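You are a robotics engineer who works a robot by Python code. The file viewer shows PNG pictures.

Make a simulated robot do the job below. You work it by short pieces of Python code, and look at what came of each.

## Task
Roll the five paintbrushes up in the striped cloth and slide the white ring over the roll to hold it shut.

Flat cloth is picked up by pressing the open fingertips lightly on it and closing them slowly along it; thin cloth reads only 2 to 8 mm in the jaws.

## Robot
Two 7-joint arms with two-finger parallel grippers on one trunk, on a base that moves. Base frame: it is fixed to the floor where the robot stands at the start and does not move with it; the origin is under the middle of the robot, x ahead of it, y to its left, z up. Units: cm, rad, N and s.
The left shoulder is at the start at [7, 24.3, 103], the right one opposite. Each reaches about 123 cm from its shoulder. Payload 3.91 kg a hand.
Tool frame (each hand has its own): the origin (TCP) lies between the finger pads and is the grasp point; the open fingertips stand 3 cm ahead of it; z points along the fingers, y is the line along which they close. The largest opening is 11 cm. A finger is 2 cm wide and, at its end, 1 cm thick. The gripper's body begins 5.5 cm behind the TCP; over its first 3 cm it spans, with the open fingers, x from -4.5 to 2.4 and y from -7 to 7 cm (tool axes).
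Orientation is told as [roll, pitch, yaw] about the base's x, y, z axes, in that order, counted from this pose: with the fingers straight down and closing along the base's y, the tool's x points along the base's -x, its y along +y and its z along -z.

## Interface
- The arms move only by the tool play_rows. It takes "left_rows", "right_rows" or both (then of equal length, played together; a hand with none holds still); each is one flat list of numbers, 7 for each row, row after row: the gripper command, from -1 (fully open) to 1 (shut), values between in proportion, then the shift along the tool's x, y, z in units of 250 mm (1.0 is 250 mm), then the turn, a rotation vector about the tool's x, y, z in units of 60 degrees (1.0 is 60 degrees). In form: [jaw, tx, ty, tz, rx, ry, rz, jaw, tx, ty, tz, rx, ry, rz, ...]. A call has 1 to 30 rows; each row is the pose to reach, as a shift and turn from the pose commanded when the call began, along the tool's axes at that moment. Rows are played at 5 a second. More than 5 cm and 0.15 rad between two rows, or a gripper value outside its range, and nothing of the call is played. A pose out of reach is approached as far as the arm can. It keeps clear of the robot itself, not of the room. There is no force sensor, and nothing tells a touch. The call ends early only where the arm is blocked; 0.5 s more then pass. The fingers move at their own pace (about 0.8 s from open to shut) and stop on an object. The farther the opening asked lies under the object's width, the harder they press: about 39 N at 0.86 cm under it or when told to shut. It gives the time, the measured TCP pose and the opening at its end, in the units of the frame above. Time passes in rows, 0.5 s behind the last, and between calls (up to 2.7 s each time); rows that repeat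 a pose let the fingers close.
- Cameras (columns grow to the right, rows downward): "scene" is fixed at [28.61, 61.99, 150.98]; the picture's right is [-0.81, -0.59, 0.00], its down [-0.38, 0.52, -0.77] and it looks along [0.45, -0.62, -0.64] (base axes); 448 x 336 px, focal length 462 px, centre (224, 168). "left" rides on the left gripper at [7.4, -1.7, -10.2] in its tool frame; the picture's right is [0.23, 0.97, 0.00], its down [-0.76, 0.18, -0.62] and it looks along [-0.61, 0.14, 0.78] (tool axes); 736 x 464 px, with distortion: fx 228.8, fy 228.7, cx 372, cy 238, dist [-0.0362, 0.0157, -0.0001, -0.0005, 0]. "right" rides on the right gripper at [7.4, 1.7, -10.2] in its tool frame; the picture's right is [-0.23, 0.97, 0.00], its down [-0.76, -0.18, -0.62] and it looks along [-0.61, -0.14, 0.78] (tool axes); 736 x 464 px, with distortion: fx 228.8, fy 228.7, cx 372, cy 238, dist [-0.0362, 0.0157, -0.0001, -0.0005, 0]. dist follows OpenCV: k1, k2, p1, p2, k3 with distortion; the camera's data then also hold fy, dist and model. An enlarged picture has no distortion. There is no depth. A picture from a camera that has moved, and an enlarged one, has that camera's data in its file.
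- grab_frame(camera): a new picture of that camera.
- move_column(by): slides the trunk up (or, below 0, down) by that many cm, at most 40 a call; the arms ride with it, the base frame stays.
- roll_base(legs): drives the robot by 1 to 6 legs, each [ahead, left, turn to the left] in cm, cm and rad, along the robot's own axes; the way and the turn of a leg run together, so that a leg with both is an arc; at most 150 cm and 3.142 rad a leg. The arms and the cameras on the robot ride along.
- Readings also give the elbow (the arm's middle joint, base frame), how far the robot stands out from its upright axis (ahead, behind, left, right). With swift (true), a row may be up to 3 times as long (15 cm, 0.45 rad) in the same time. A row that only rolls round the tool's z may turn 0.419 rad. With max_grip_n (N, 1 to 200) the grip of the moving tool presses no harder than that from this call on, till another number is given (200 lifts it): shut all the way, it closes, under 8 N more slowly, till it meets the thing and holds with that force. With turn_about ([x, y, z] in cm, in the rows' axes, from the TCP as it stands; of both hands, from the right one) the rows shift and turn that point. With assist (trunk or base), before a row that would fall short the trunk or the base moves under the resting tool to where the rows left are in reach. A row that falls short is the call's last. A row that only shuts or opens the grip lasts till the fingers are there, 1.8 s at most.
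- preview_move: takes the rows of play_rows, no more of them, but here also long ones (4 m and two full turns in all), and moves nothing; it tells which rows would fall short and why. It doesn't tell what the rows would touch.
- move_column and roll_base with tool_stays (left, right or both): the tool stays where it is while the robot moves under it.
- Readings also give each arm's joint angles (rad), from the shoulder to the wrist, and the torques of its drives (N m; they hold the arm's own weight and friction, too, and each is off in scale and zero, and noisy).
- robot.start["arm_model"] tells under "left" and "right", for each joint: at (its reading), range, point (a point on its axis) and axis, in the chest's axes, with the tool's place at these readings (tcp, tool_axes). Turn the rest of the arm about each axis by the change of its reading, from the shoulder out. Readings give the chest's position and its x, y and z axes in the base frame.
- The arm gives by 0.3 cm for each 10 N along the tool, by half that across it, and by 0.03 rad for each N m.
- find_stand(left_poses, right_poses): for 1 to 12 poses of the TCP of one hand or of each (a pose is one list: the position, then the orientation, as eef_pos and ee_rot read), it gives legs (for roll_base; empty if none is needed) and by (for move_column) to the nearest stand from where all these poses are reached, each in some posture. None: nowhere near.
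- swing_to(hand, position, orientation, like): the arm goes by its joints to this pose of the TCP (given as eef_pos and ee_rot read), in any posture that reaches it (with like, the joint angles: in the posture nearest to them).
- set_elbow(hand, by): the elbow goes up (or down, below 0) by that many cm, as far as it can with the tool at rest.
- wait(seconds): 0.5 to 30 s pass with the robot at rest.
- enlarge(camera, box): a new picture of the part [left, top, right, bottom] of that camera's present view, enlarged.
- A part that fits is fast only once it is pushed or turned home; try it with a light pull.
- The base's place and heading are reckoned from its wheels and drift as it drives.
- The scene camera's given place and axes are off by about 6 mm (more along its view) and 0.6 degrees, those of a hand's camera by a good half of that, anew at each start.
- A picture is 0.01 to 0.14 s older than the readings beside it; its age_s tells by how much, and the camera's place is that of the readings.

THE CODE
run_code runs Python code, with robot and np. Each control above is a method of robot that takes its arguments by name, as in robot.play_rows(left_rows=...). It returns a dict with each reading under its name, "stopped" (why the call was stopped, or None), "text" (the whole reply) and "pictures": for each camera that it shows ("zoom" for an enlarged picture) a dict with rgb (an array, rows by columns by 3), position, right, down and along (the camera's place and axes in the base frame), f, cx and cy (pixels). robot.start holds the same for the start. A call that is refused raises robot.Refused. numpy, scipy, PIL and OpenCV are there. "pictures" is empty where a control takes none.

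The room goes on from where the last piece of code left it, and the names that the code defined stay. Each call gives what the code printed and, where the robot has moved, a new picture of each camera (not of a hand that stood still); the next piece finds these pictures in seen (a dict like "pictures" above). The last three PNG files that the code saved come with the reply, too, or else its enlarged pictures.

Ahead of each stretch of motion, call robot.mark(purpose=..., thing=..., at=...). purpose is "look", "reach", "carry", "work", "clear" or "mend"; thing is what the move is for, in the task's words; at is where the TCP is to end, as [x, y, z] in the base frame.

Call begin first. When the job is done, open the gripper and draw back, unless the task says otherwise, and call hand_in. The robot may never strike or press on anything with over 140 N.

Request:
begin()

```text
The code runs in /workdir/runs/start0.
t: 0.0
left_eef_pos: [62.86, 46.18, 110.17]
left_ee_rot: [0.002, -0.003, 0.0]
left_opening: 11.0
left_joint angles: [1.728, 1.215, -1.201, 1.962, 1.813, -2.03, 0.808]
left_joint torques: [29.16, -5.81, 14.88, -1.69, 0.22, -0.04, 0.49]
left_elbow: [28.71, 73.67, 107.99]
right_eef_pos: [63.38, -8.14, 108.99]
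right_ee_rot: [-0.003, -0.001, -0.001]
right_opening: 10.99
right_joint angles: [1.59, 0.644, -1.075, 2.005, -1.332, 2.002, -1.723]
right_joint torques: [42.41, 0.96, 15.17, -2.8, 0.33, -0.1, 0.22]
right_elbow: [52.02, -53.99, 105.54]
trunk travel left (down, up): [-47.5, 46.5]
robot x, y, heading: [-0.15, -0.31, 0.001]
stands out: [69.5, 27.0, 84.9, 61.3]
chest position: [0.81, 1.97, 103.14]
chest axes: [[1.0, -0.0002, -0.0086], [0.0, 0.9998, -0.0195], [0.0086, 0.0195, 0.9998]]
at 0 s; pictures: scene, right, left
```

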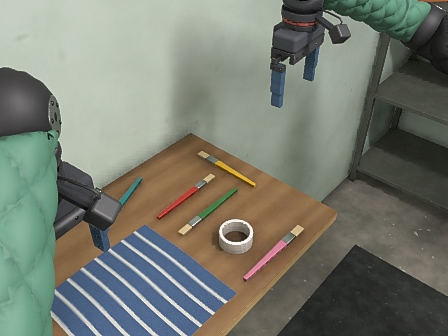

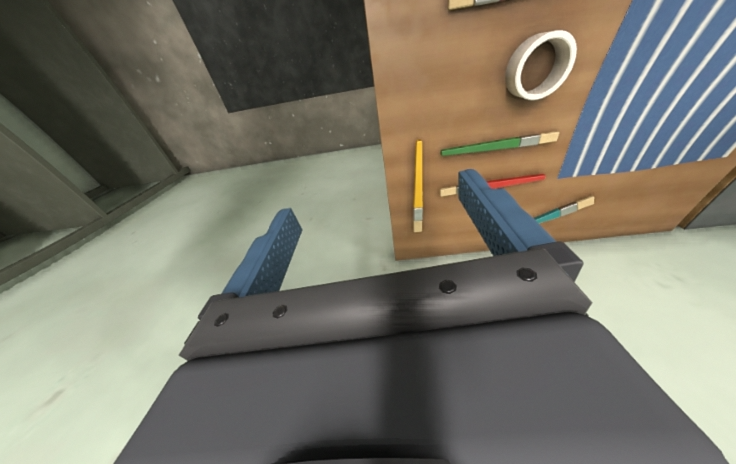

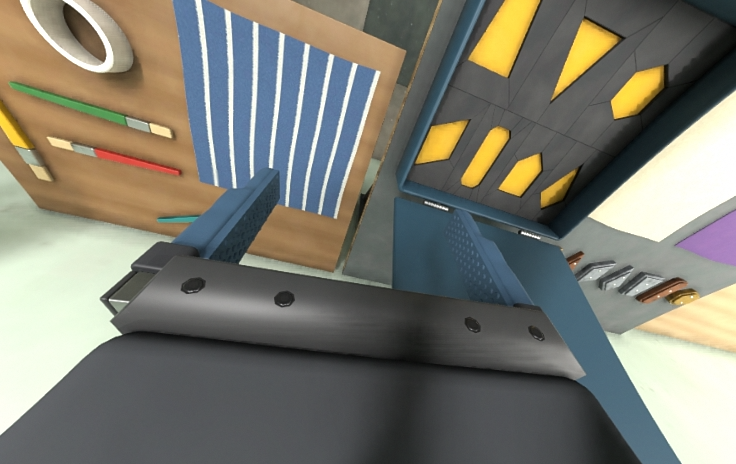

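```python
import numpy as np, cv2, json
from PIL import Image
S=robot.start
print(S.keys())
for k,p in S['pictures'].items():
    print(k,{a:(b if a!='rgb' else b.shape) for a,b in p.items()})
print(S['arm_model'])
for k in ['scene','left','right']:
    Image.fromarray(S['pictures'][k]['rgb']).resize((S['pictures'][k]['rgb'].shape[1]*2,S['pictures'][k]['rgb'].shape[0]*2),Image.LANCZOS).save(f's_{k}.png')
```

```text
dict_keys(['stopped', 'text', 't', 'left_eef_pos', 'left_ee_rot', 'left_opening', 'left_joint angles', 'left_joint torques', 'left_elbow', 'right_eef_pos', 'right_ee_rot', 'right_opening', 'right_joint angles', 'right_joint torques', 'right_elbow', 'trunk travel left (down, up)', 'robot x, y, heading', 'stands out', 'chest position', 'chest axes', 'pictures', 'arm_model'])
scene {'position': array([ 28.61,  61.99, 150.98]), 'right': array([-0.8096, -0.5869,  0.    ]), 'down': array([-0.3762,  0.519 , -0.7675]), 'along': array([ 0.4505, -0.6214, -0.641 ]), 'f': 461.6, 'cx': 224.0, 'cy': 168.0, 'age_s': 0.1, 'rgb': (336, 448, 3)}
right {'position': array([ 56.11,  -6.33, 118.98]), 'right': array([ 0.2267,  0.9739, -0.0025]), 'down': array([ 0.761 , -0.1755,  0.6246]), 'along': array([ 0.6078, -0.1434, -0.781 ]), 'f': 228.8, 'cx': 372.0, 'cy': 238.0, 'fy': 228.7, 'dist': array([-0.0362,  0.0157, -0.0001, -0.0005,  0.    ]), 'model': 'radial', 'age_s': 0.111, 'rgb': (464, 736, 3)}
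left {'position': array([ 55.32,  44.52, 120.4 ]), 'right': array([-2.289e-01,  9.735e-01, -8.000e-04]), 'down': array([0.7598, 0.1792, 0.625 ]), 'along': array([ 0.6086,  0.1425, -0.7806]), 'f': 228.8, 'cx': 372.0, 'cy': 238.0, 'fy': 228.7, 'dist': array([-0.0362,  0.0157, -0.0001, -0.0005,  0.    ]), 'model': 'radial', 'age_s': 0.123, 'rgb': (464, 736, 3)}
{'left': {'at': [1.72718, 1.21527, -1.20114, 1.96123, 1.81427, -2.02964, 0.80809], 'range': [[-1.15192, 2.96706], [-0.40143, 2.56563], [-2.56563, 2.56563], [0.03491, 2.51327], [-2.86234, 2.86234], [-2.00713, 2.00713], [-3.00197, 3.00197]], 'point': [[6.11, 13.58, 0.16], [6.11, 22.24, 0.33], [11.67, 37.43, 1.55], [27.64, 71.63, 6.24], [39.73, 63.75, 14.03], [60.5, 41.17, 28.55], [60.61, 41.39, 23.06]], 'axis': [[0.0002, -0.9998, -0.0195], [-0.1643, -0.0192, 0.9862], [-0.3431, -0.9363, -0.0754], [0.4874, -0.1088, -0.8664], [-0.6119, 0.6652, -0.4278], [-0.722, -0.6907, -0.0412], [-0.0184, -0.0404, 0.999]], 'slides': [False, False, False, False, False, False, False], 'tcp': [60.85, 41.94, 9.57], 'tool_axes': [[-0.9998, -0.0005, -0.0184], [-0.0013, 0.9992, 0.0403], [0.0184, 0.0404, -0.999]]}, 'right': {'at': [1.59069, 0.64472, -1.07495, 2.00538, -1.33256, 2.00259, -1.72316], 'range': [[-1.15192, 2.96706], [-0.40143, 2.56563], [-2.56563, 2.56563], [0.03491, 2.51327], [-2.86234, 2.86234], [-2.00713, 2.00713], [-3.00197, 3.00197]], 'point': [[6.11, -17.59, -0.45], [6.12, -26.25, -0.62], [19.08, -36.0, -0.44], [51.24, -56.19, 1.85], [56.82, -43.04, 9.91], [61.24, -13.09, 25.28], [61.34, -12.9, 19.78]], 'axis': [[0.0002, -0.9998, -0.0195], [0.0285, 0.0195, -0.9994], [0.7991, -0.6011, 0.011], [-0.3108, -0.3972, 0.8635], [0.1304, 0.8821, 0.4527], [-0.9882, 0.1524, -0.0123], [0.0179, 0.0357, -0.9992]], 'slides': [False, False, False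, False, False, False, False], 'tcp': [61.58, -12.41, 6.29], 'tool_axes': [[-0.9998, 0.0007, -0.0179], [0.0, 0.9994, 0.0357], [0.0179, 0.0357, -0.9992]]}}
at 0 s; pictures: s_scene.png, s_left.png, s_right.png
```

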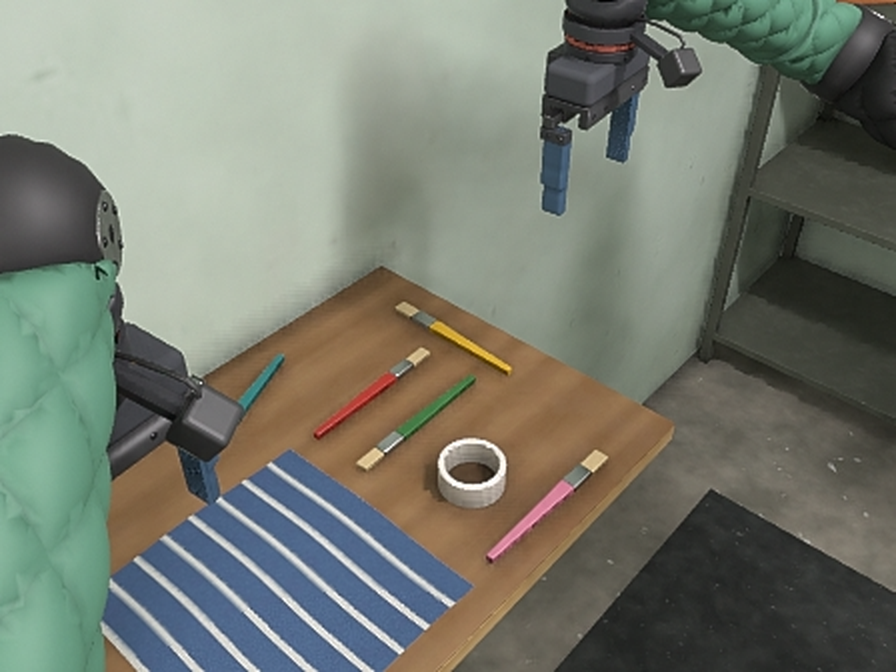

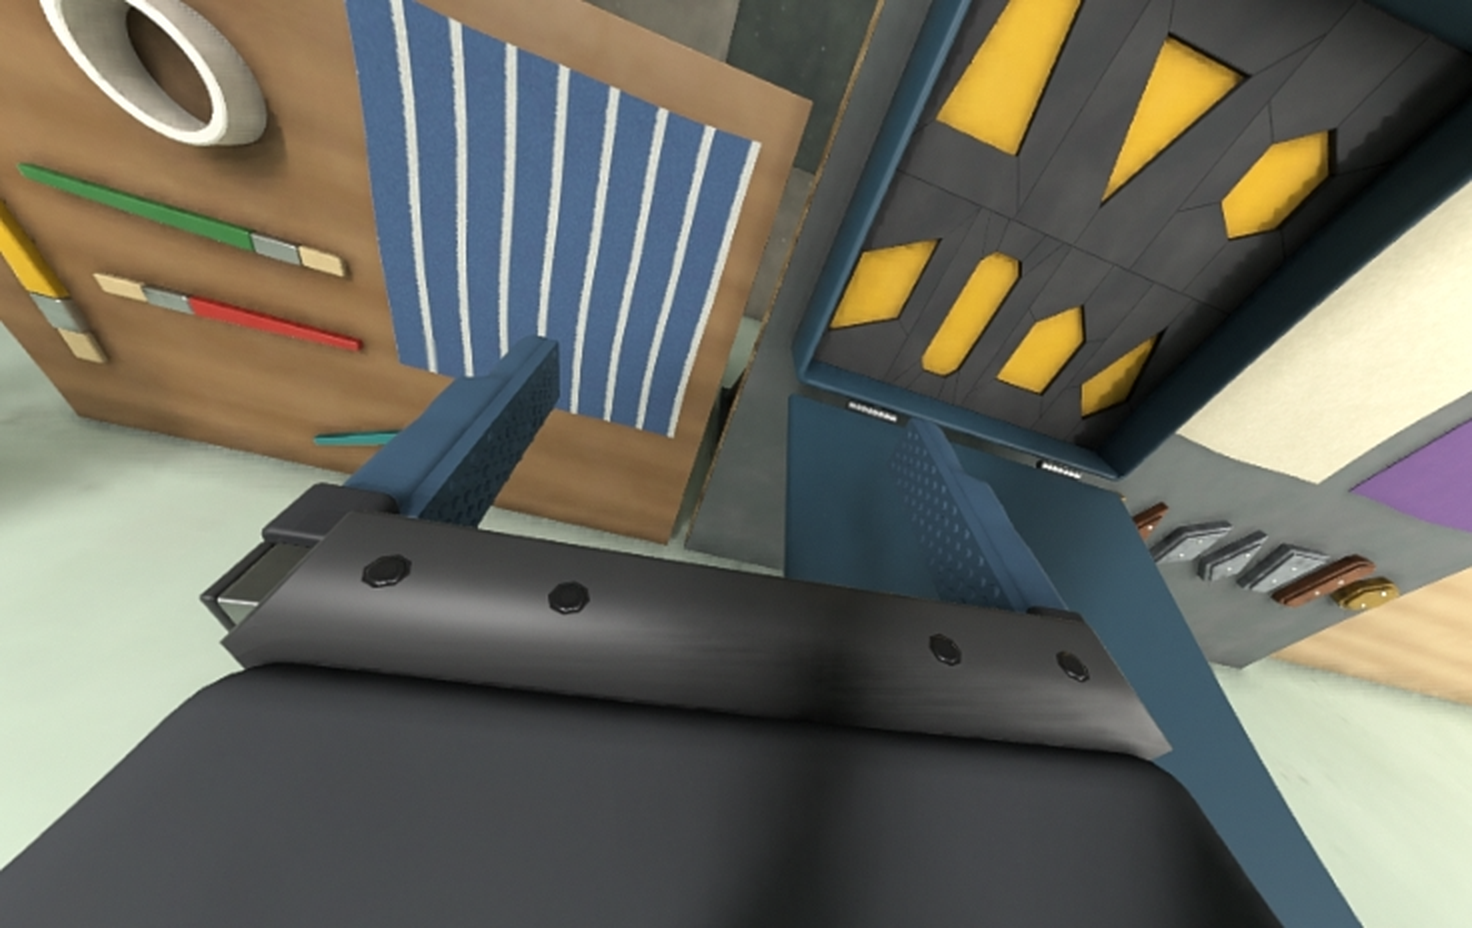

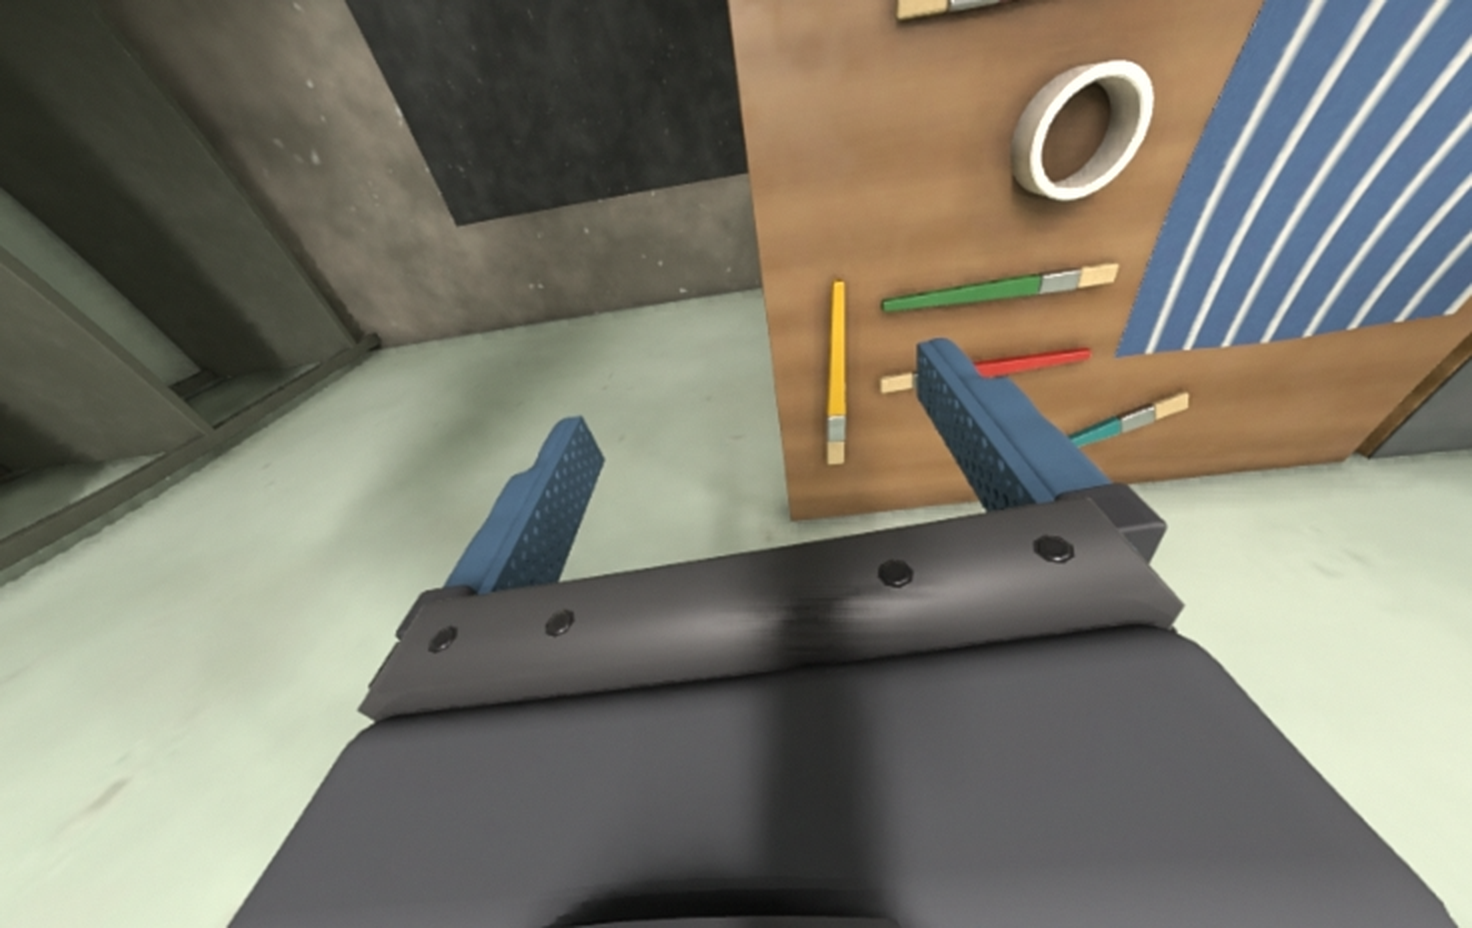

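```python
from scipy.spatial.transform import Rotation as Rot
def ray(p,u,v):
    if 'dist' in p and p.get('dist') is not None and np.any(np.array(p['dist'])!=0):
        K=np.array([[p['f'],0,p['cx']],[0,p.get('fy',p['f']),p['cy']],[0,0,1]])
        x,y=cv2.undistortPointsIter(np.array([[[u,v]]],float),K,np.array(p['dist'],float),None,None,(3,100,1e-9))[0,0] if hasattr(cv2,'undistortPointsIter') else cv2.undistortPoints(np.array([[[u,v]]],float),K,np.array(p['dist'],float))[0,0]
    else:
        x,y=(u-p['cx'])/p['f'],(v-p['cy'])/p.get('fy',p['f'])
    d=np.array(p['along'])+x*np.array(p['right'])+y*np.array(p['down'])
    return np.array(p['position'],float),d/np.linalg.norm(d)
def onz(p,u,v,z):
    o,d=ray(p,u,v); return o+d*(z-o[2])/d[2]
def tri(obs):
    A=np.zeros((3,3));b=np.zeros(3);rs=[]
    for p,u,v in obs:
        o,d=ray(p,u,v);M=np.eye(3)-np.outer(d,d);A+=M;b+=M@o;rs.append((o,M))
    X=np.linalg.solve(A,b)
    return X,[round(float(np.linalg.norm(M@(X-o))),2) for o,M in rs]
def proj(p,X):
    X=np.atleast_2d(np.array(X,float))-np.array(p['position'])
    z=X@np.array(p['along']);x=X@np.array(p['right'])/z;y=X@np.array(p['down'])/z
    if 'dist' in p and p.get('dist') is not None:
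        k1,k2,p1,p2,k3=p['dist'];r2=x*x+y*y;f=1+k1*r2+k2*r2**2+k3*r2**3
        x,y=x*f+2*p1*x*y+p2*(r2+2*x*x),y*f+p1*(r2+2*y*y)+2*p2*x*y
    return np.stack([p['cx']+p['f']*x,p['cy']+p.get('fy',p['f'])*y],1)
def zoom(cam,box,name=None):
    r=robot.enlarge(camera=cam,box=box);p=r['pictures']['zoom']
    if name: Image.fromarray(p['rgb']).save(name)
    return p
P0=S['pictures']
sc,L,R=P0['scene'],P0['left'],P0['right']
pts={'cloth far right':[(sc,290/2,450/2),(L,400/2,363/2),(R,1116/2,356/2)],
'table far right':[(sc,382/2,266/2),(L,79/2,415/2),(R,790/2,520/2)],
'red tip':[(sc,316/2,435/2),(L,361/2,345/2),(R,1090/2,354/2)],
'green tip':[(sc,474/2,379/2),(L,21/2,169/2),(R,883/2,305/2)],
'green bristle':[(sc,362/2,466/2),(L,346/2,267/2),(R,1118/2,272/2)],
'yel bristle':[(sc,399/2,306/2),(L,92/2,361/2),(R,835/2,463/2)],
'teal tip':[(sc,282/2,357/2),(L,315/2,440/2)],
}
for k,o in pts.items(): print(k,*tri(o))
z1=zoom('scene',[130,120,350,300],'z1.png');print({k:v for k,v in z1.items() if k!='rgb'},z1['rgb'].shape)
z2=zoom('left',[0,0,420,290],'z2.png')
z3=zoom('right',[370,0,736,280],'z3.png')
```

```text
cloth far right [78.09526988 19.94036794 84.00080114] [0.39, 0.43, 0.15]
table far right [90.15115087 -9.25921681 84.30881224] [0.33, 0.35, 0.16]
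red tip [76.95157136 17.36423524 84.55214548] [0.32, 0.31, 0.04]
green tip [69.07957252  1.16803589 84.80864685] [0.61, 0.52, 0.16]
green bristle [70.63246709 17.88835497 84.52189767] [0.26, 0.25, 0.03]
yel bristle [83.18364936 -3.8588376  84.83745427] [0.47, 0.47, 0.12]
teal tip [82.99084684 15.44197715 90.23544735] [0.14, 0.14]
{'position': array([ 28.61,  61.99, 150.98]), 'right': array([-0.8096, -0.5869,  0.    ]), 'down': array([-0.3762,  0.519 , -0.7675]), 'along': array([ 0.4505, -0.6214, -0.641 ]), 'f': 861.6, 'cx': 194.1, 'cy': 89.6, 'age_s': 0.1} (336, 448, 3)
at 0 s; pictures: z1.png, z2.png, z3.png
```

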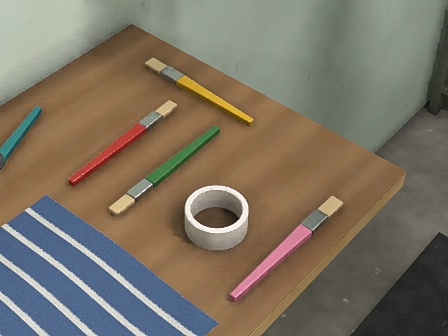

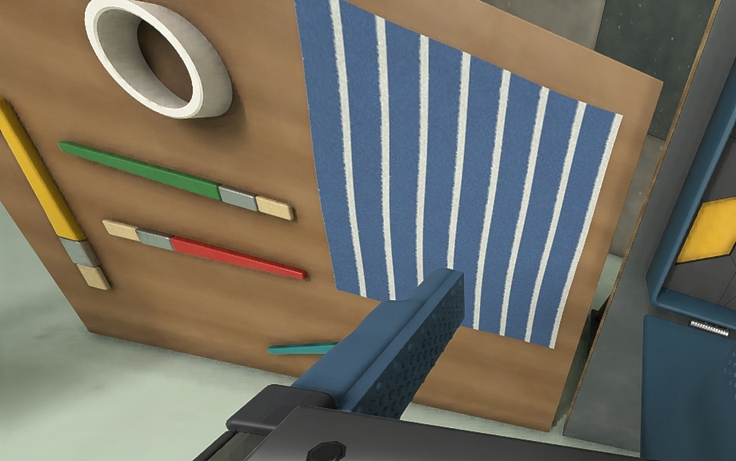

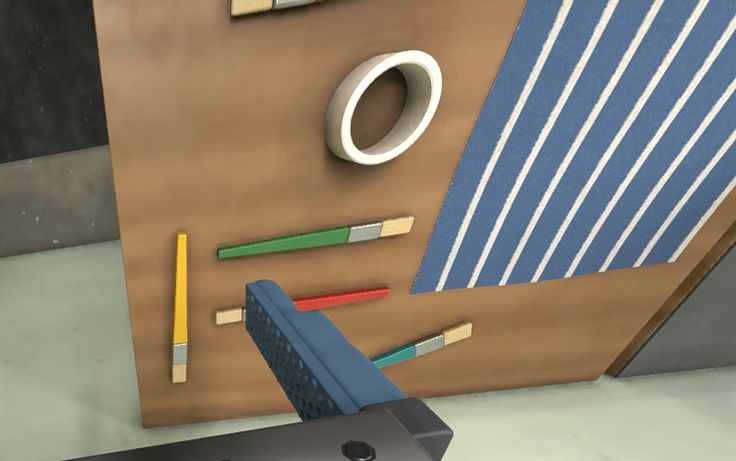

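```python
def ortho(p,z,xr=(35,95),yr=(-15,60),s=12,name=None,grid=True):
    # picture up = +x, picture left = +y
    H=int((xr[1]-xr[0])*s);W=int((yr[1]-yr[0])*s)
    X=xr[1]-(np.arange(H)+.5)/s;Y=yr[1]-(np.arange(W)+.5)/s
    G=np.stack([np.repeat(X,W),np.tile(Y,H),np.full(H*W,z)],1)
    uv=proj(p,G).reshape(H,W,2).astype(np.float32)
    im=cv2.remap(p['rgb'],uv[...,0],uv[...,1],cv2.INTER_CUBIC)
    im=np.ascontiguousarray(im)
    if grid:
        st=5 if s<25 else 2
        for x in range(int(np.ceil(xr[0]/st))*st,int(xr[1])+1,st):
            r=int((xr[1]-x)*s);ov=im.copy();cv2.line(ov,(0,r),(W,r),(255,255,255),1);im=cv2.addWeighted(ov,.3,im,.7,0);cv2.putText(im,str(x),(2,r-2),0,.45,(255,255,0),1)
        for y in range(int(np.ceil(yr[0]/st))*st,int(yr[1])+1,st):
            c=int((yr[1]-y)*s);ov=im.copy();cv2.line(ov,(c,0),(c,H),(255,255,255),1);im=cv2.addWeighted(ov,.3,im,.7,0);cv2.putText(im,str(y),(c+2,12),0,.45,(255,255,0),1)
    if name: Image.fromarray(im).save(name)
    return im
for k,p in P0.items(): ortho(p,84.3,name=f'o_{k}.png',s=14)
```

```text
at 0 s; pictures: o_scene.png, o_right.png, o_left.png
```

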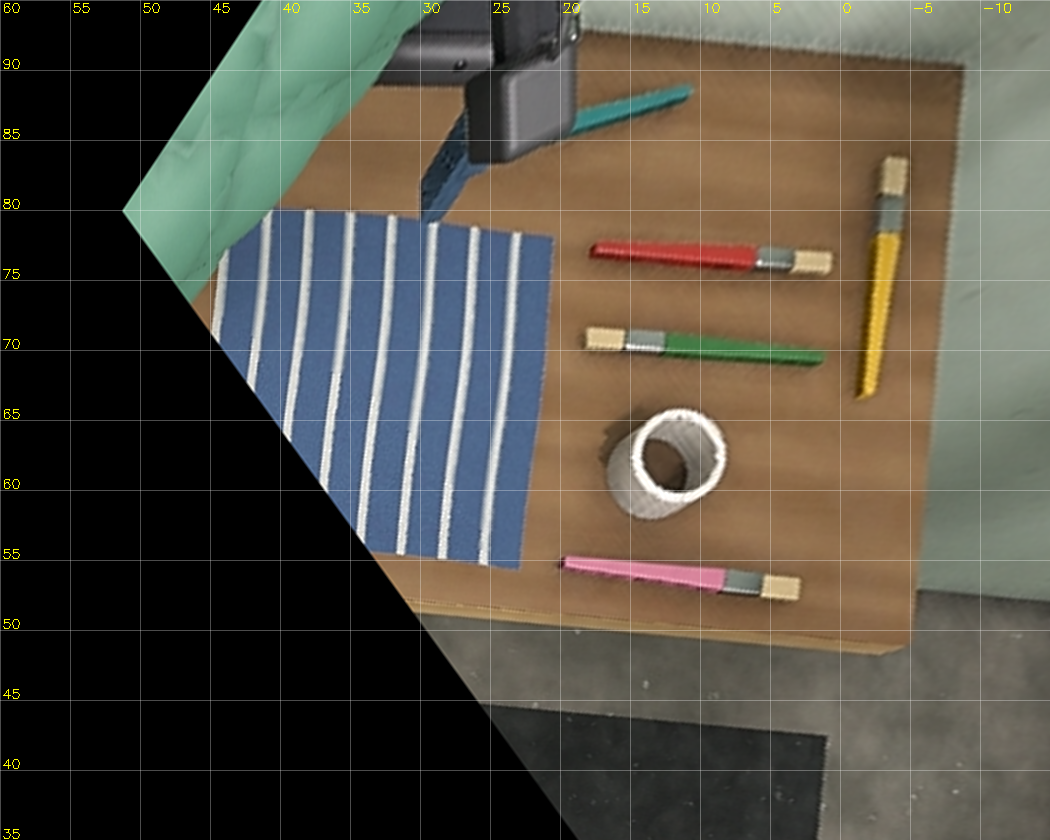

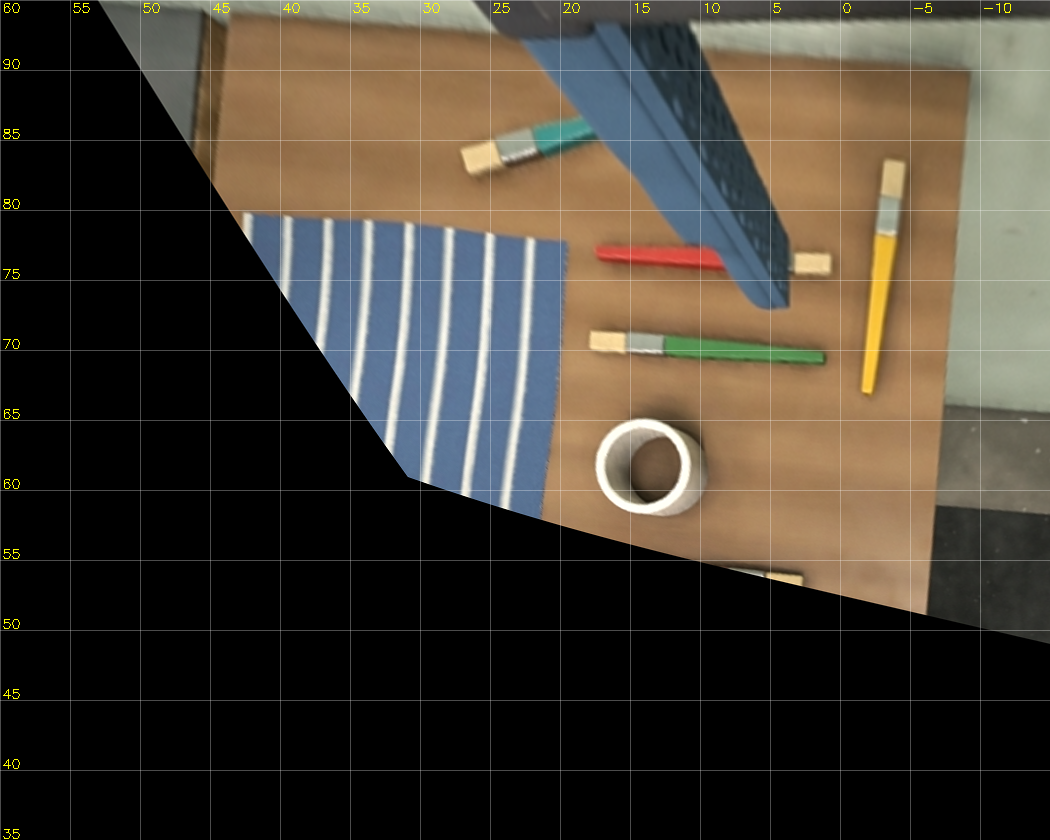

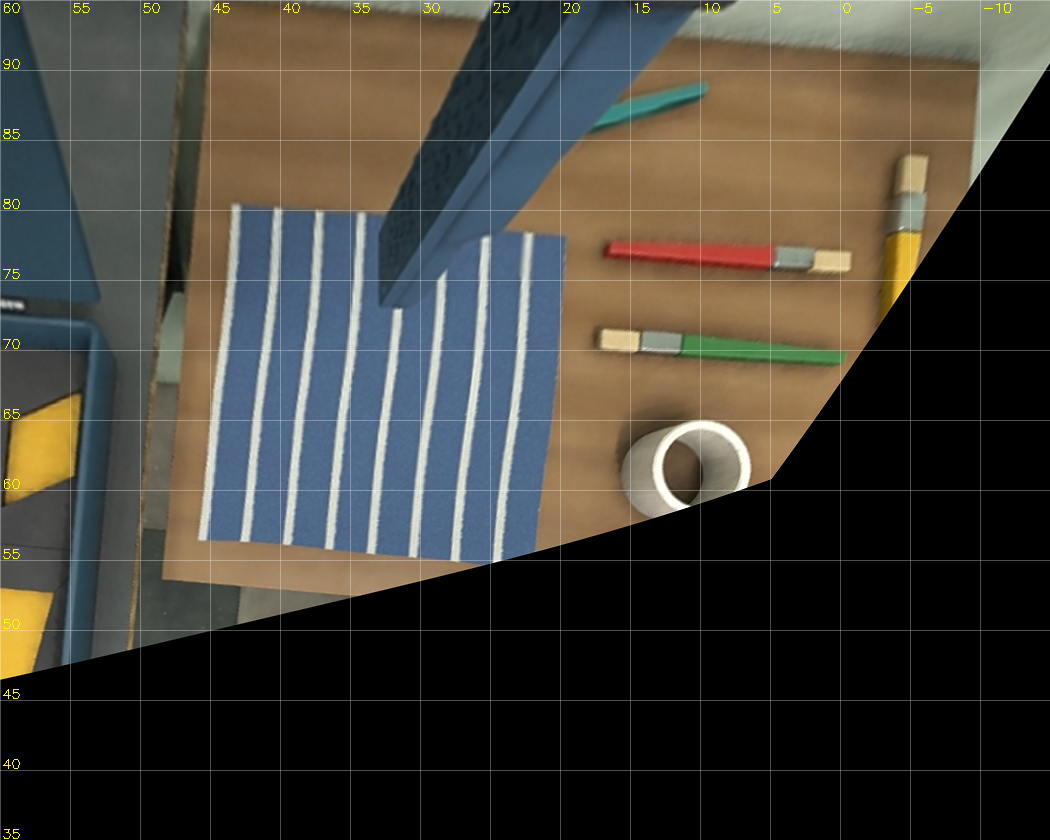

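```python
za=zoom('scene',[200,208,275,264]);zb=zoom('left',[10,0,150,88]);zc=zoom('right',[480,20,610,102])
for n,z in zip('abc',[za,zb,zc]):
    im=Image.fromarray(z['rgb']);print(im.size,z['f']);im.resize((im.width*2,im.height*2),Image.LANCZOS).save(f'z{n}.png')
```

```text
(448, 336) 2757.1
(736, 461) 1131.0
(736, 461) 1248.4
at 0 s; pictures: za.png, zb.png, zc.png
```

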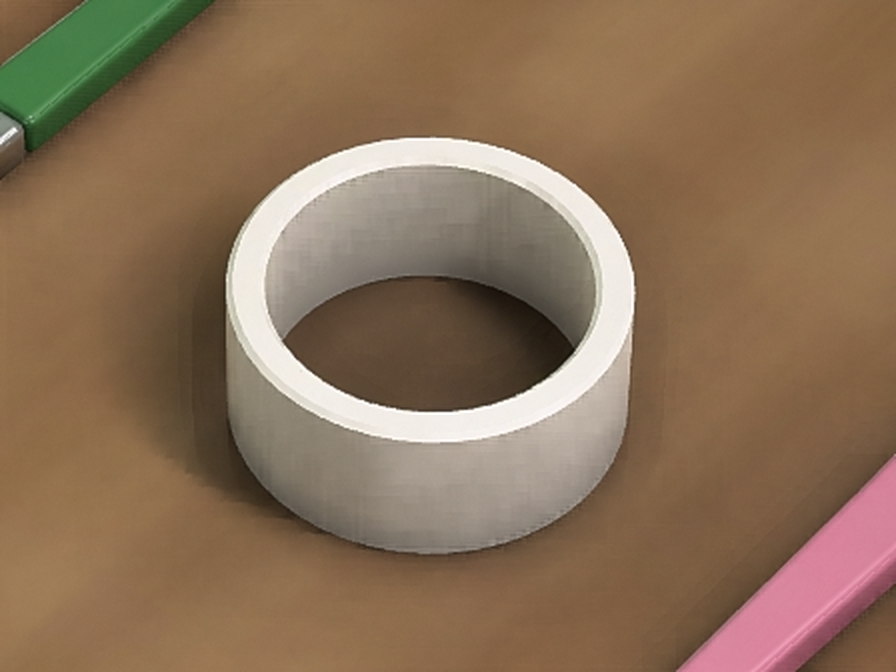

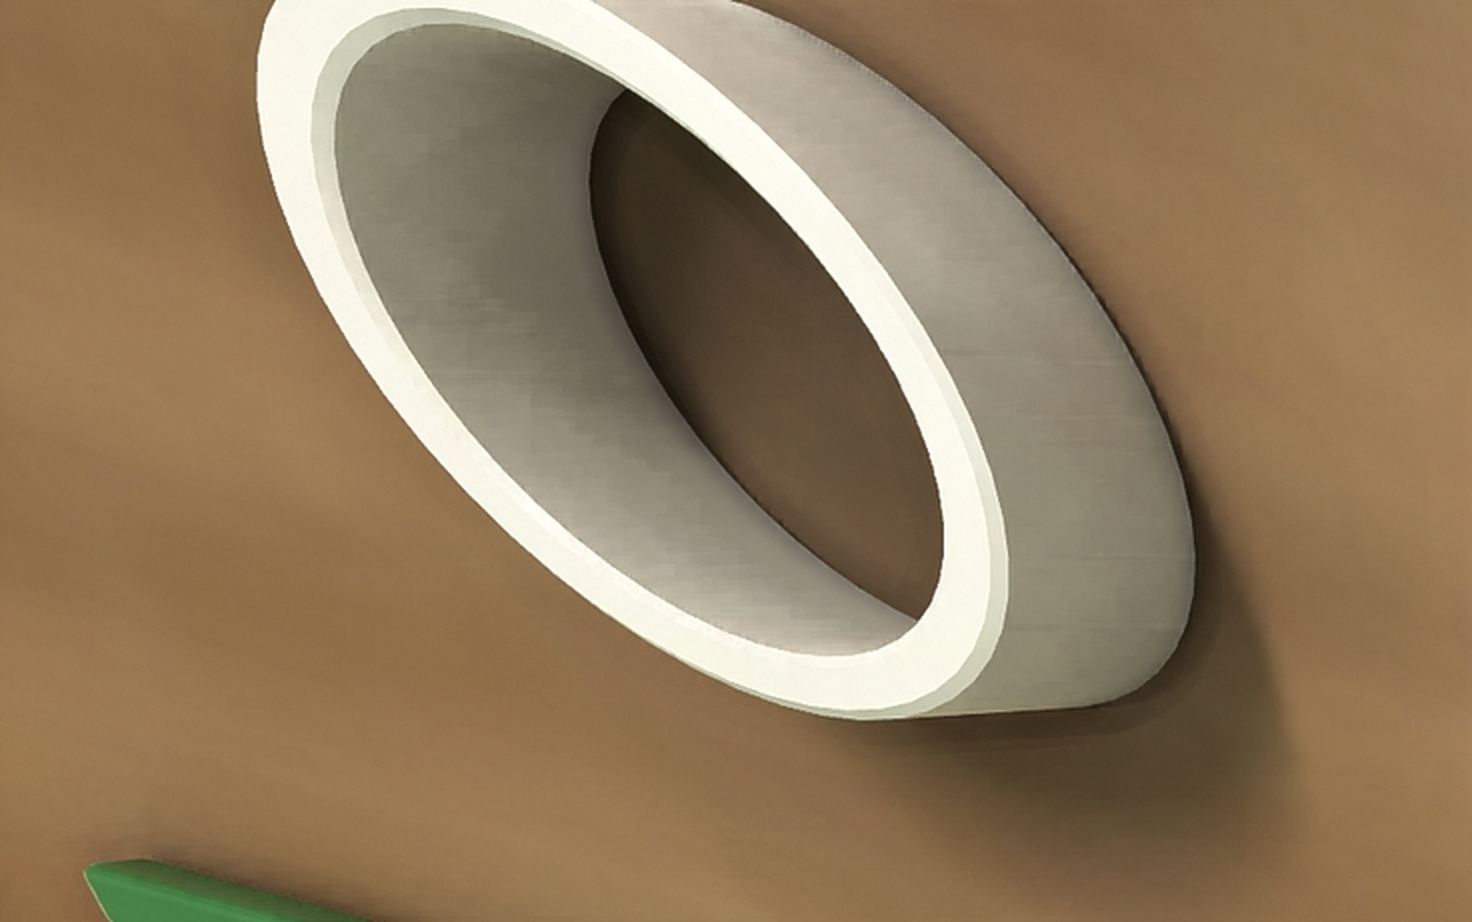

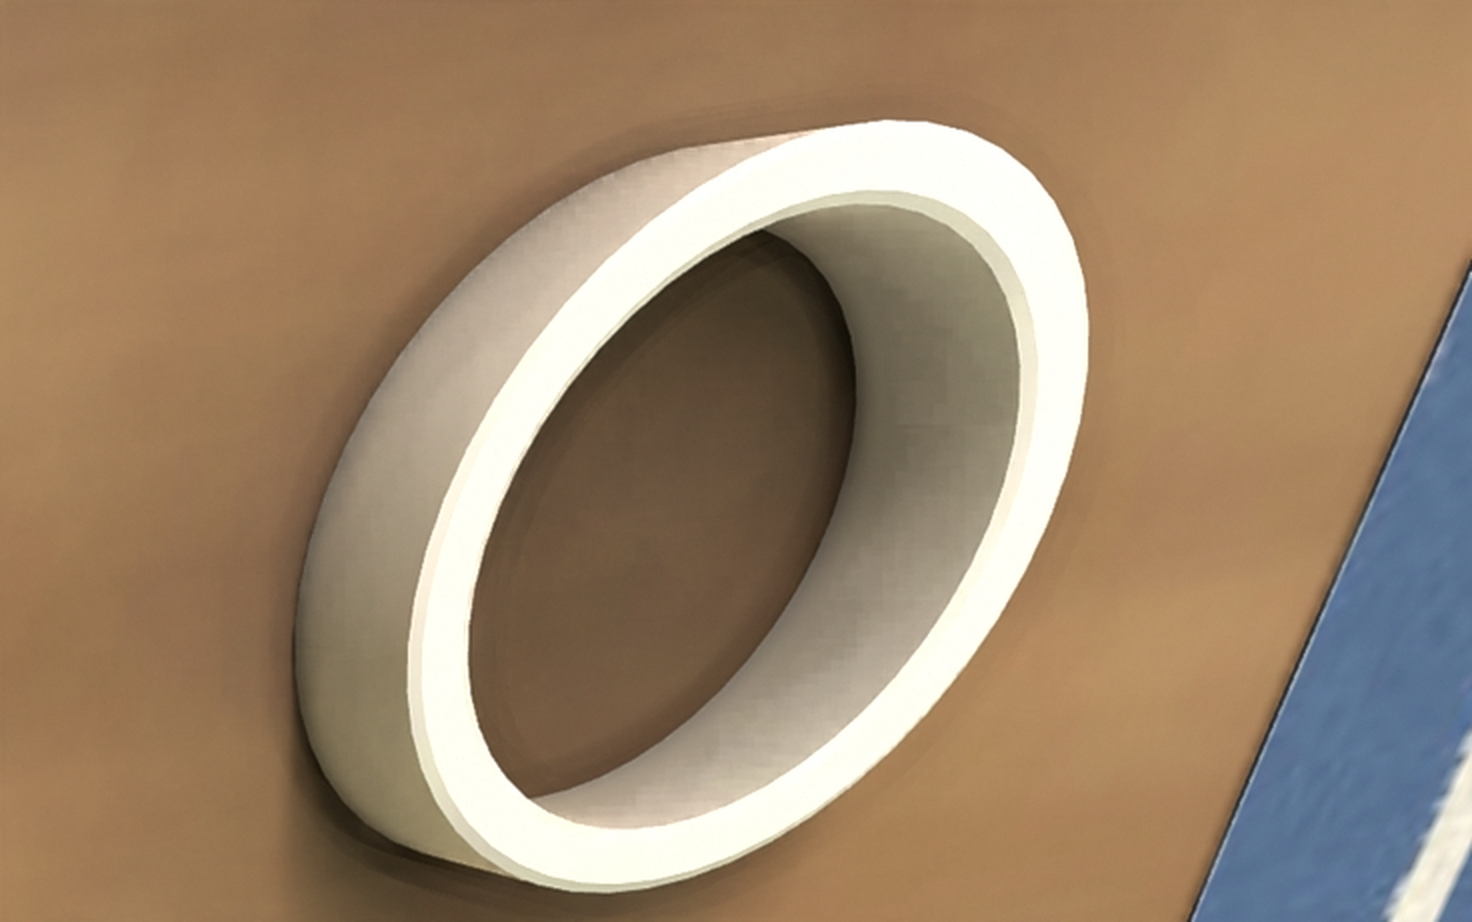

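```python
zd=zoom('scene',[235,218,315,284]);ze=zoom('left',[0,75,190,195]);zf=zoom('scene',[150,165,245,240])
for n,z in zip('def',[zd,ze,zf]):
    im=Image.fromarray(z['rgb']);print(im.size,z['f']);im.resize((im.width*2,im.height*2),Image.LANCZOS).save(f'z{n}.png')
```

```text
(448, 336) 2349.8
(736, 461) 850.2
(448, 336) 2067.9
at 0 s; pictures: zd.png, ze.png, zf.png
```

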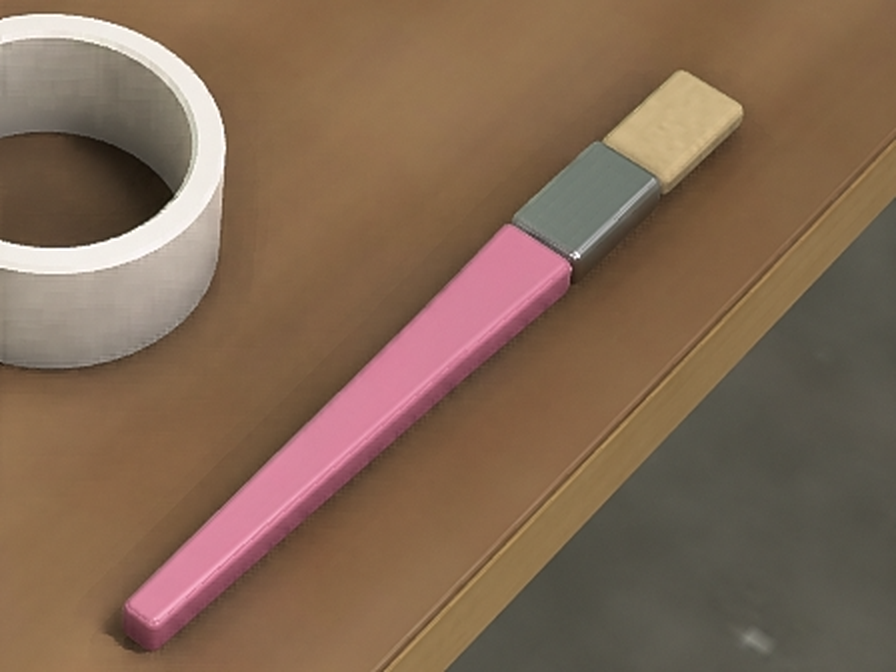

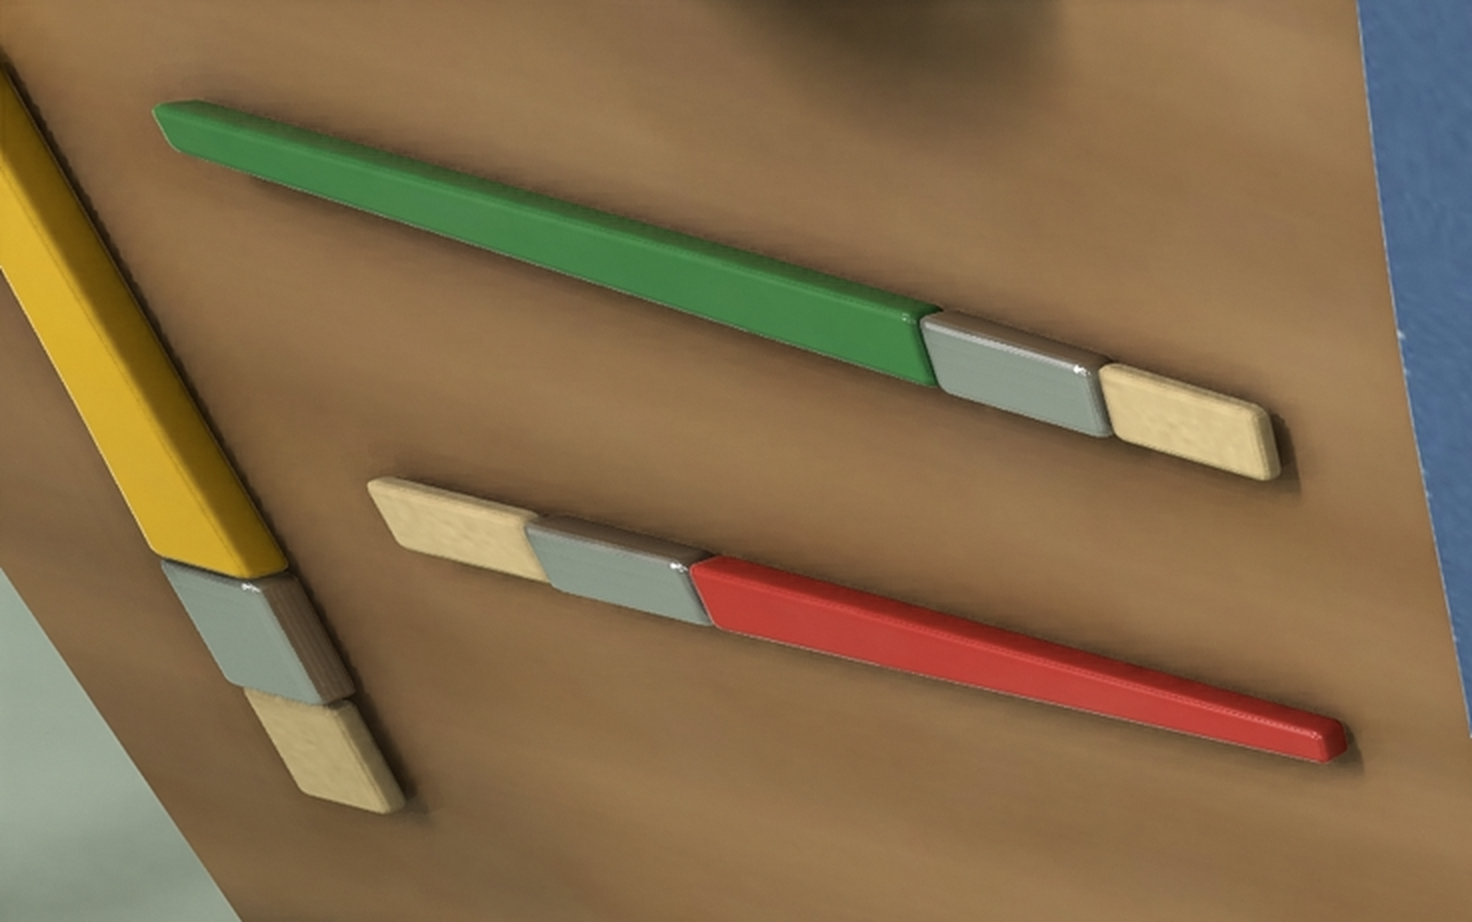

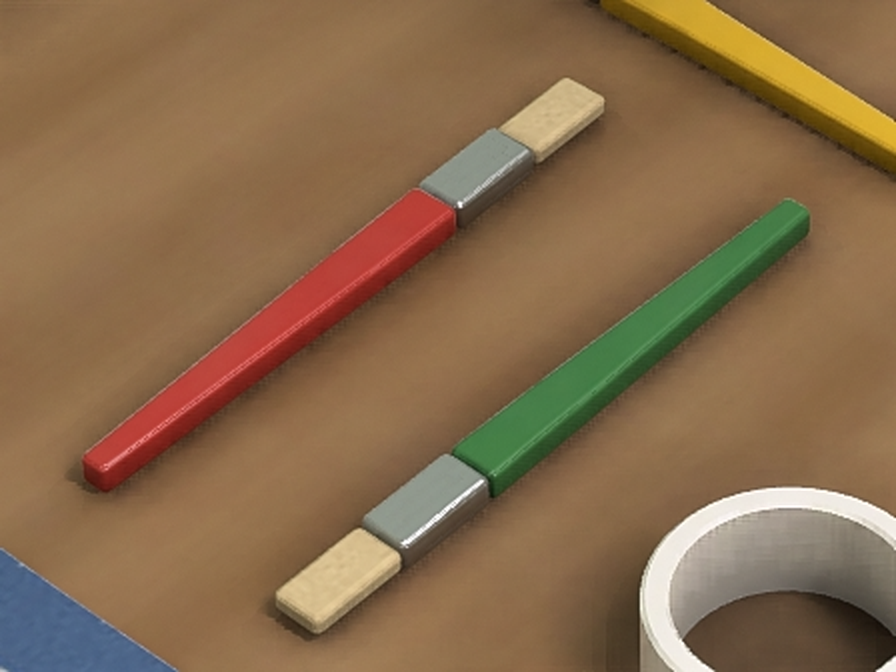

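```python
def hires(cam,p,z,xr,yr,s=30,name=None,grid=True,tiles=(2,2)):
    H=int((xr[1]-xr[0])*s);W=int((yr[1]-yr[0])*s)
    X=xr[1]-(np.arange(H)+.5)/s;Y=yr[1]-(np.arange(W)+.5)/s
    G=np.stack([np.repeat(X,W),np.tile(Y,H),np.full(H*W,z)],1).reshape(H,W,3)
    out=np.zeros((H,W,3),np.uint8);h,w=p['rgb'].shape[:2]
    for ri in np.array_split(np.arange(H),tiles[0]):
        for ci in np.array_split(np.arange(W),tiles[1]):
            g=G[ri[0]:ri[-1]+1,ci[0]:ci[-1]+1];uv=proj(p,g.reshape(-1,3))
            b=[max(0,uv[:,0].min()-4),max(0,uv[:,1].min()-4),min(w,uv[:,0].max()+4),min(h,uv[:,1].max()+4)]
            if b[2]-b[0]<8 or b[3]-b[1]<8: continue
            zp=zoom(cam,[int(v) for v in b])
            uv=proj(zp,g.reshape(-1,3)).reshape(g.shape[0],g.shape[1],2).astype(np.float32)
            out[ri[0]:ri[-1]+1,ci[0]:ci[-1]+1]=cv2.remap(zp['rgb'],uv[...,0],uv[...,1],cv2.INTER_CUBIC)
    im=out.copy()
    if grid:
        st=2
        for x in range(int(np.ceil(xr[0]/st))*st,int(xr[1])+1,st):
            r=int((xr[1]-x)*s);ov=im.copy();cv2.line(ov,(0,r),(W,r),(255,255,255),1);im=cv2.addWeighted(ov,.2,im,.8,0);cv2.putText(im,str(x),(2,r-2),0,.45,(255,255,0),1)
        for y in range(int(np.ceil(yr[0]/st))*st,int(yr[1])+1,st):
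            c=int((yr[1]-y)*s);ov=im.copy();cv2.line(ov,(c,0),(c,H),(255,255,255),1);im=cv2.addWeighted(ov,.2,im,.8,0);cv2.putText(im,str(y),(c+2,12),0,.45,(255,255,0),1)
    if name: Image.fromarray(im).save(name)
    return out
hires('left',L,84.0,(52,82),(18,48),s=36,name='h1.png',grid=False)
hires('scene',sc,84.0,(52,82),(18,48),s=36,name='h2.png',grid=False)
zz=zoom('left',[360,150,736,464],'h3.png')
```

```text
at 0 s; pictures: h1.png, h2.png, h3.png
```

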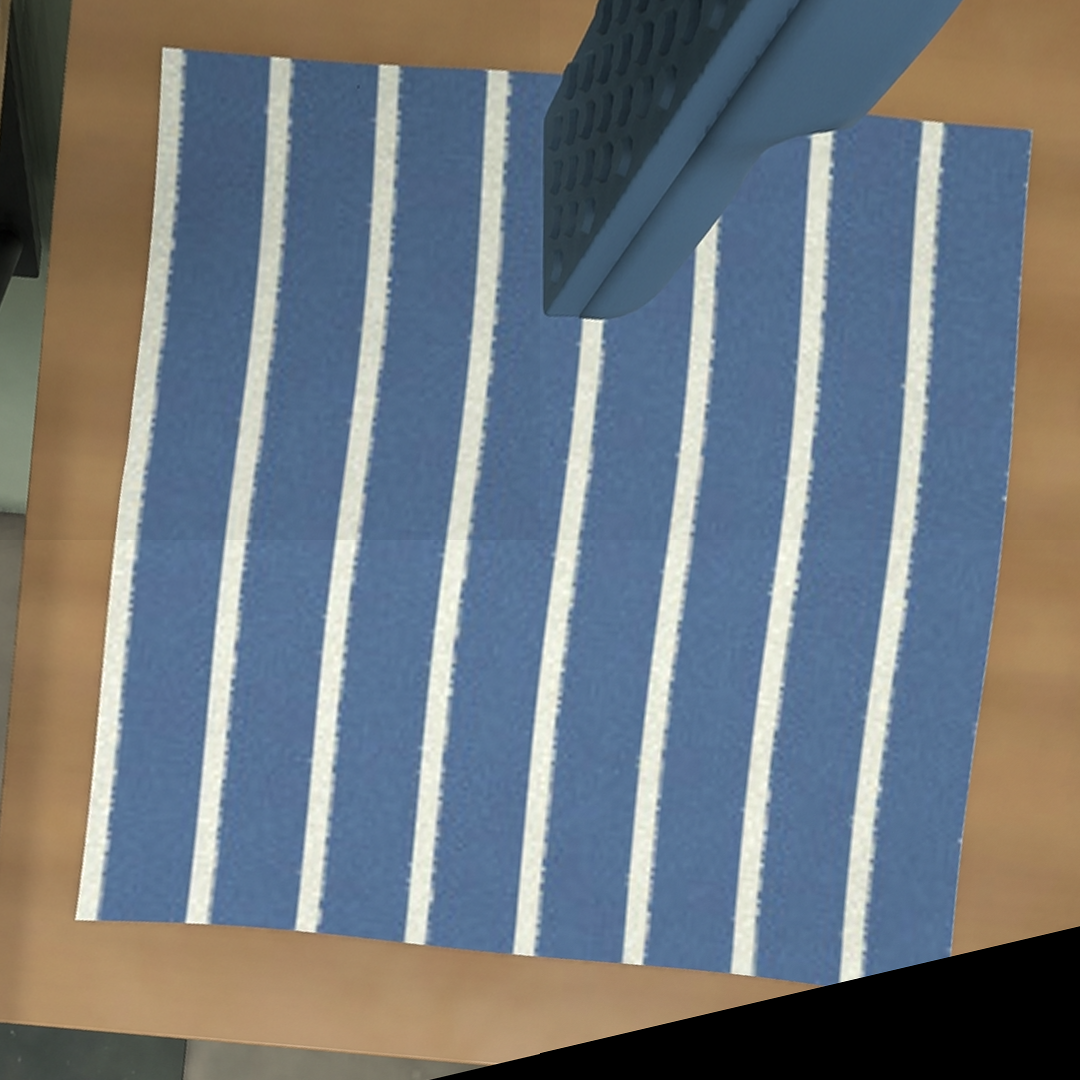

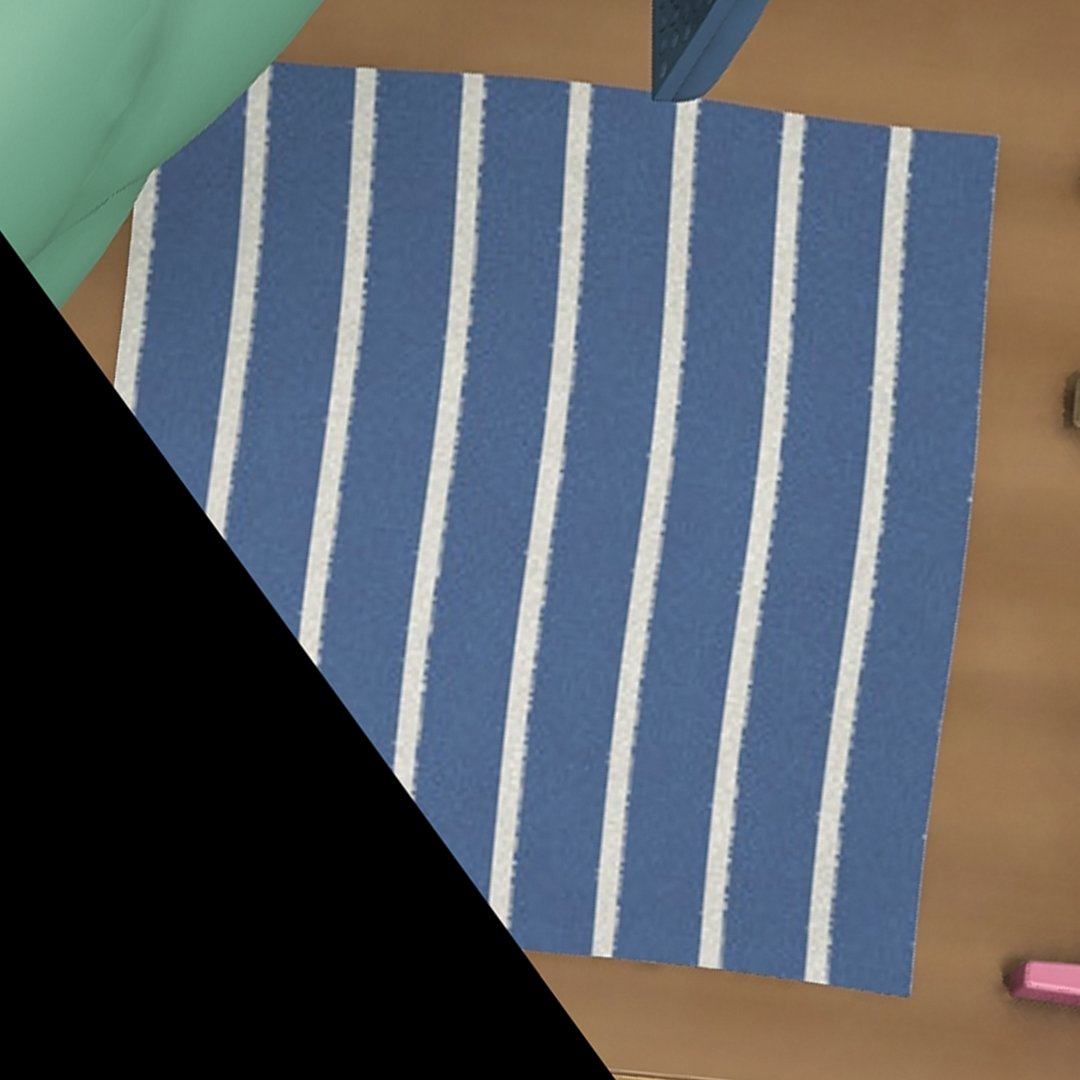

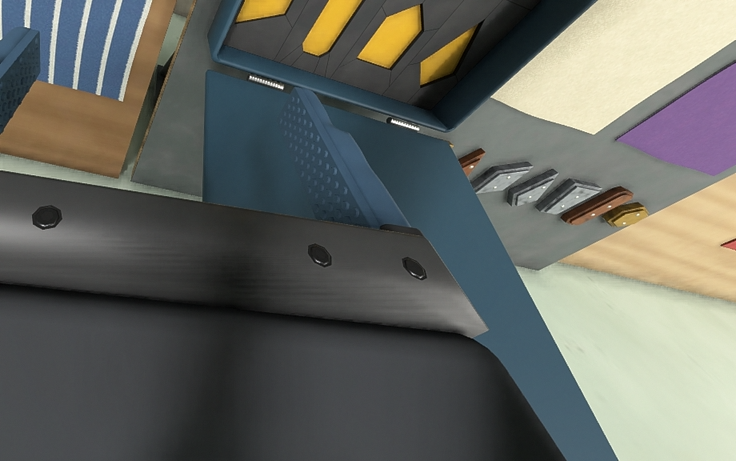

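```python
R0=np.diag([-1.,1,-1])
def e2R(e): return Rot.from_euler('xyz',e).as_matrix()@R0
def R2e(Rm): return Rot.from_matrix(Rm@R0.T).as_euler('xyz')
def tipzoom(cam,p,r,hw=22):
    T=np.array(r[cam+'_eef_pos']);Rm=e2R(r[cam+'_ee_rot']);op=r[cam+'_opening']
    out=[];ims=[]
    for sg in (-1,1):
        c=proj(p,T+Rm@np.array([0,sg*(op/2+.3),2.8]))[0]
        z=zoom(cam,[int(c[0]-60),int(c[1]-38),int(c[0]+60),int(c[1]+38)])
        im=z['rgb'].copy()
        for x in (-1,1):
            for y in (0,1):
                u=proj(z,T+Rm@np.array([x,sg*(op/2+y),3]))[0];cv2.circle(im,(int(round(u[0])),int(round(u[1]))),2,(255,0,0),-1)
        out.append(z);ims.append(im)
    return out,np.hstack(ims)
tzR,a=tipzoom('right',R,S);tzL,b=tipzoom('left',L,S)
Image.fromarray(a).save('a.png');Image.fromarray(b).save('b.png')
```

```text
at 0 s; pictures: a.png, b.png
```

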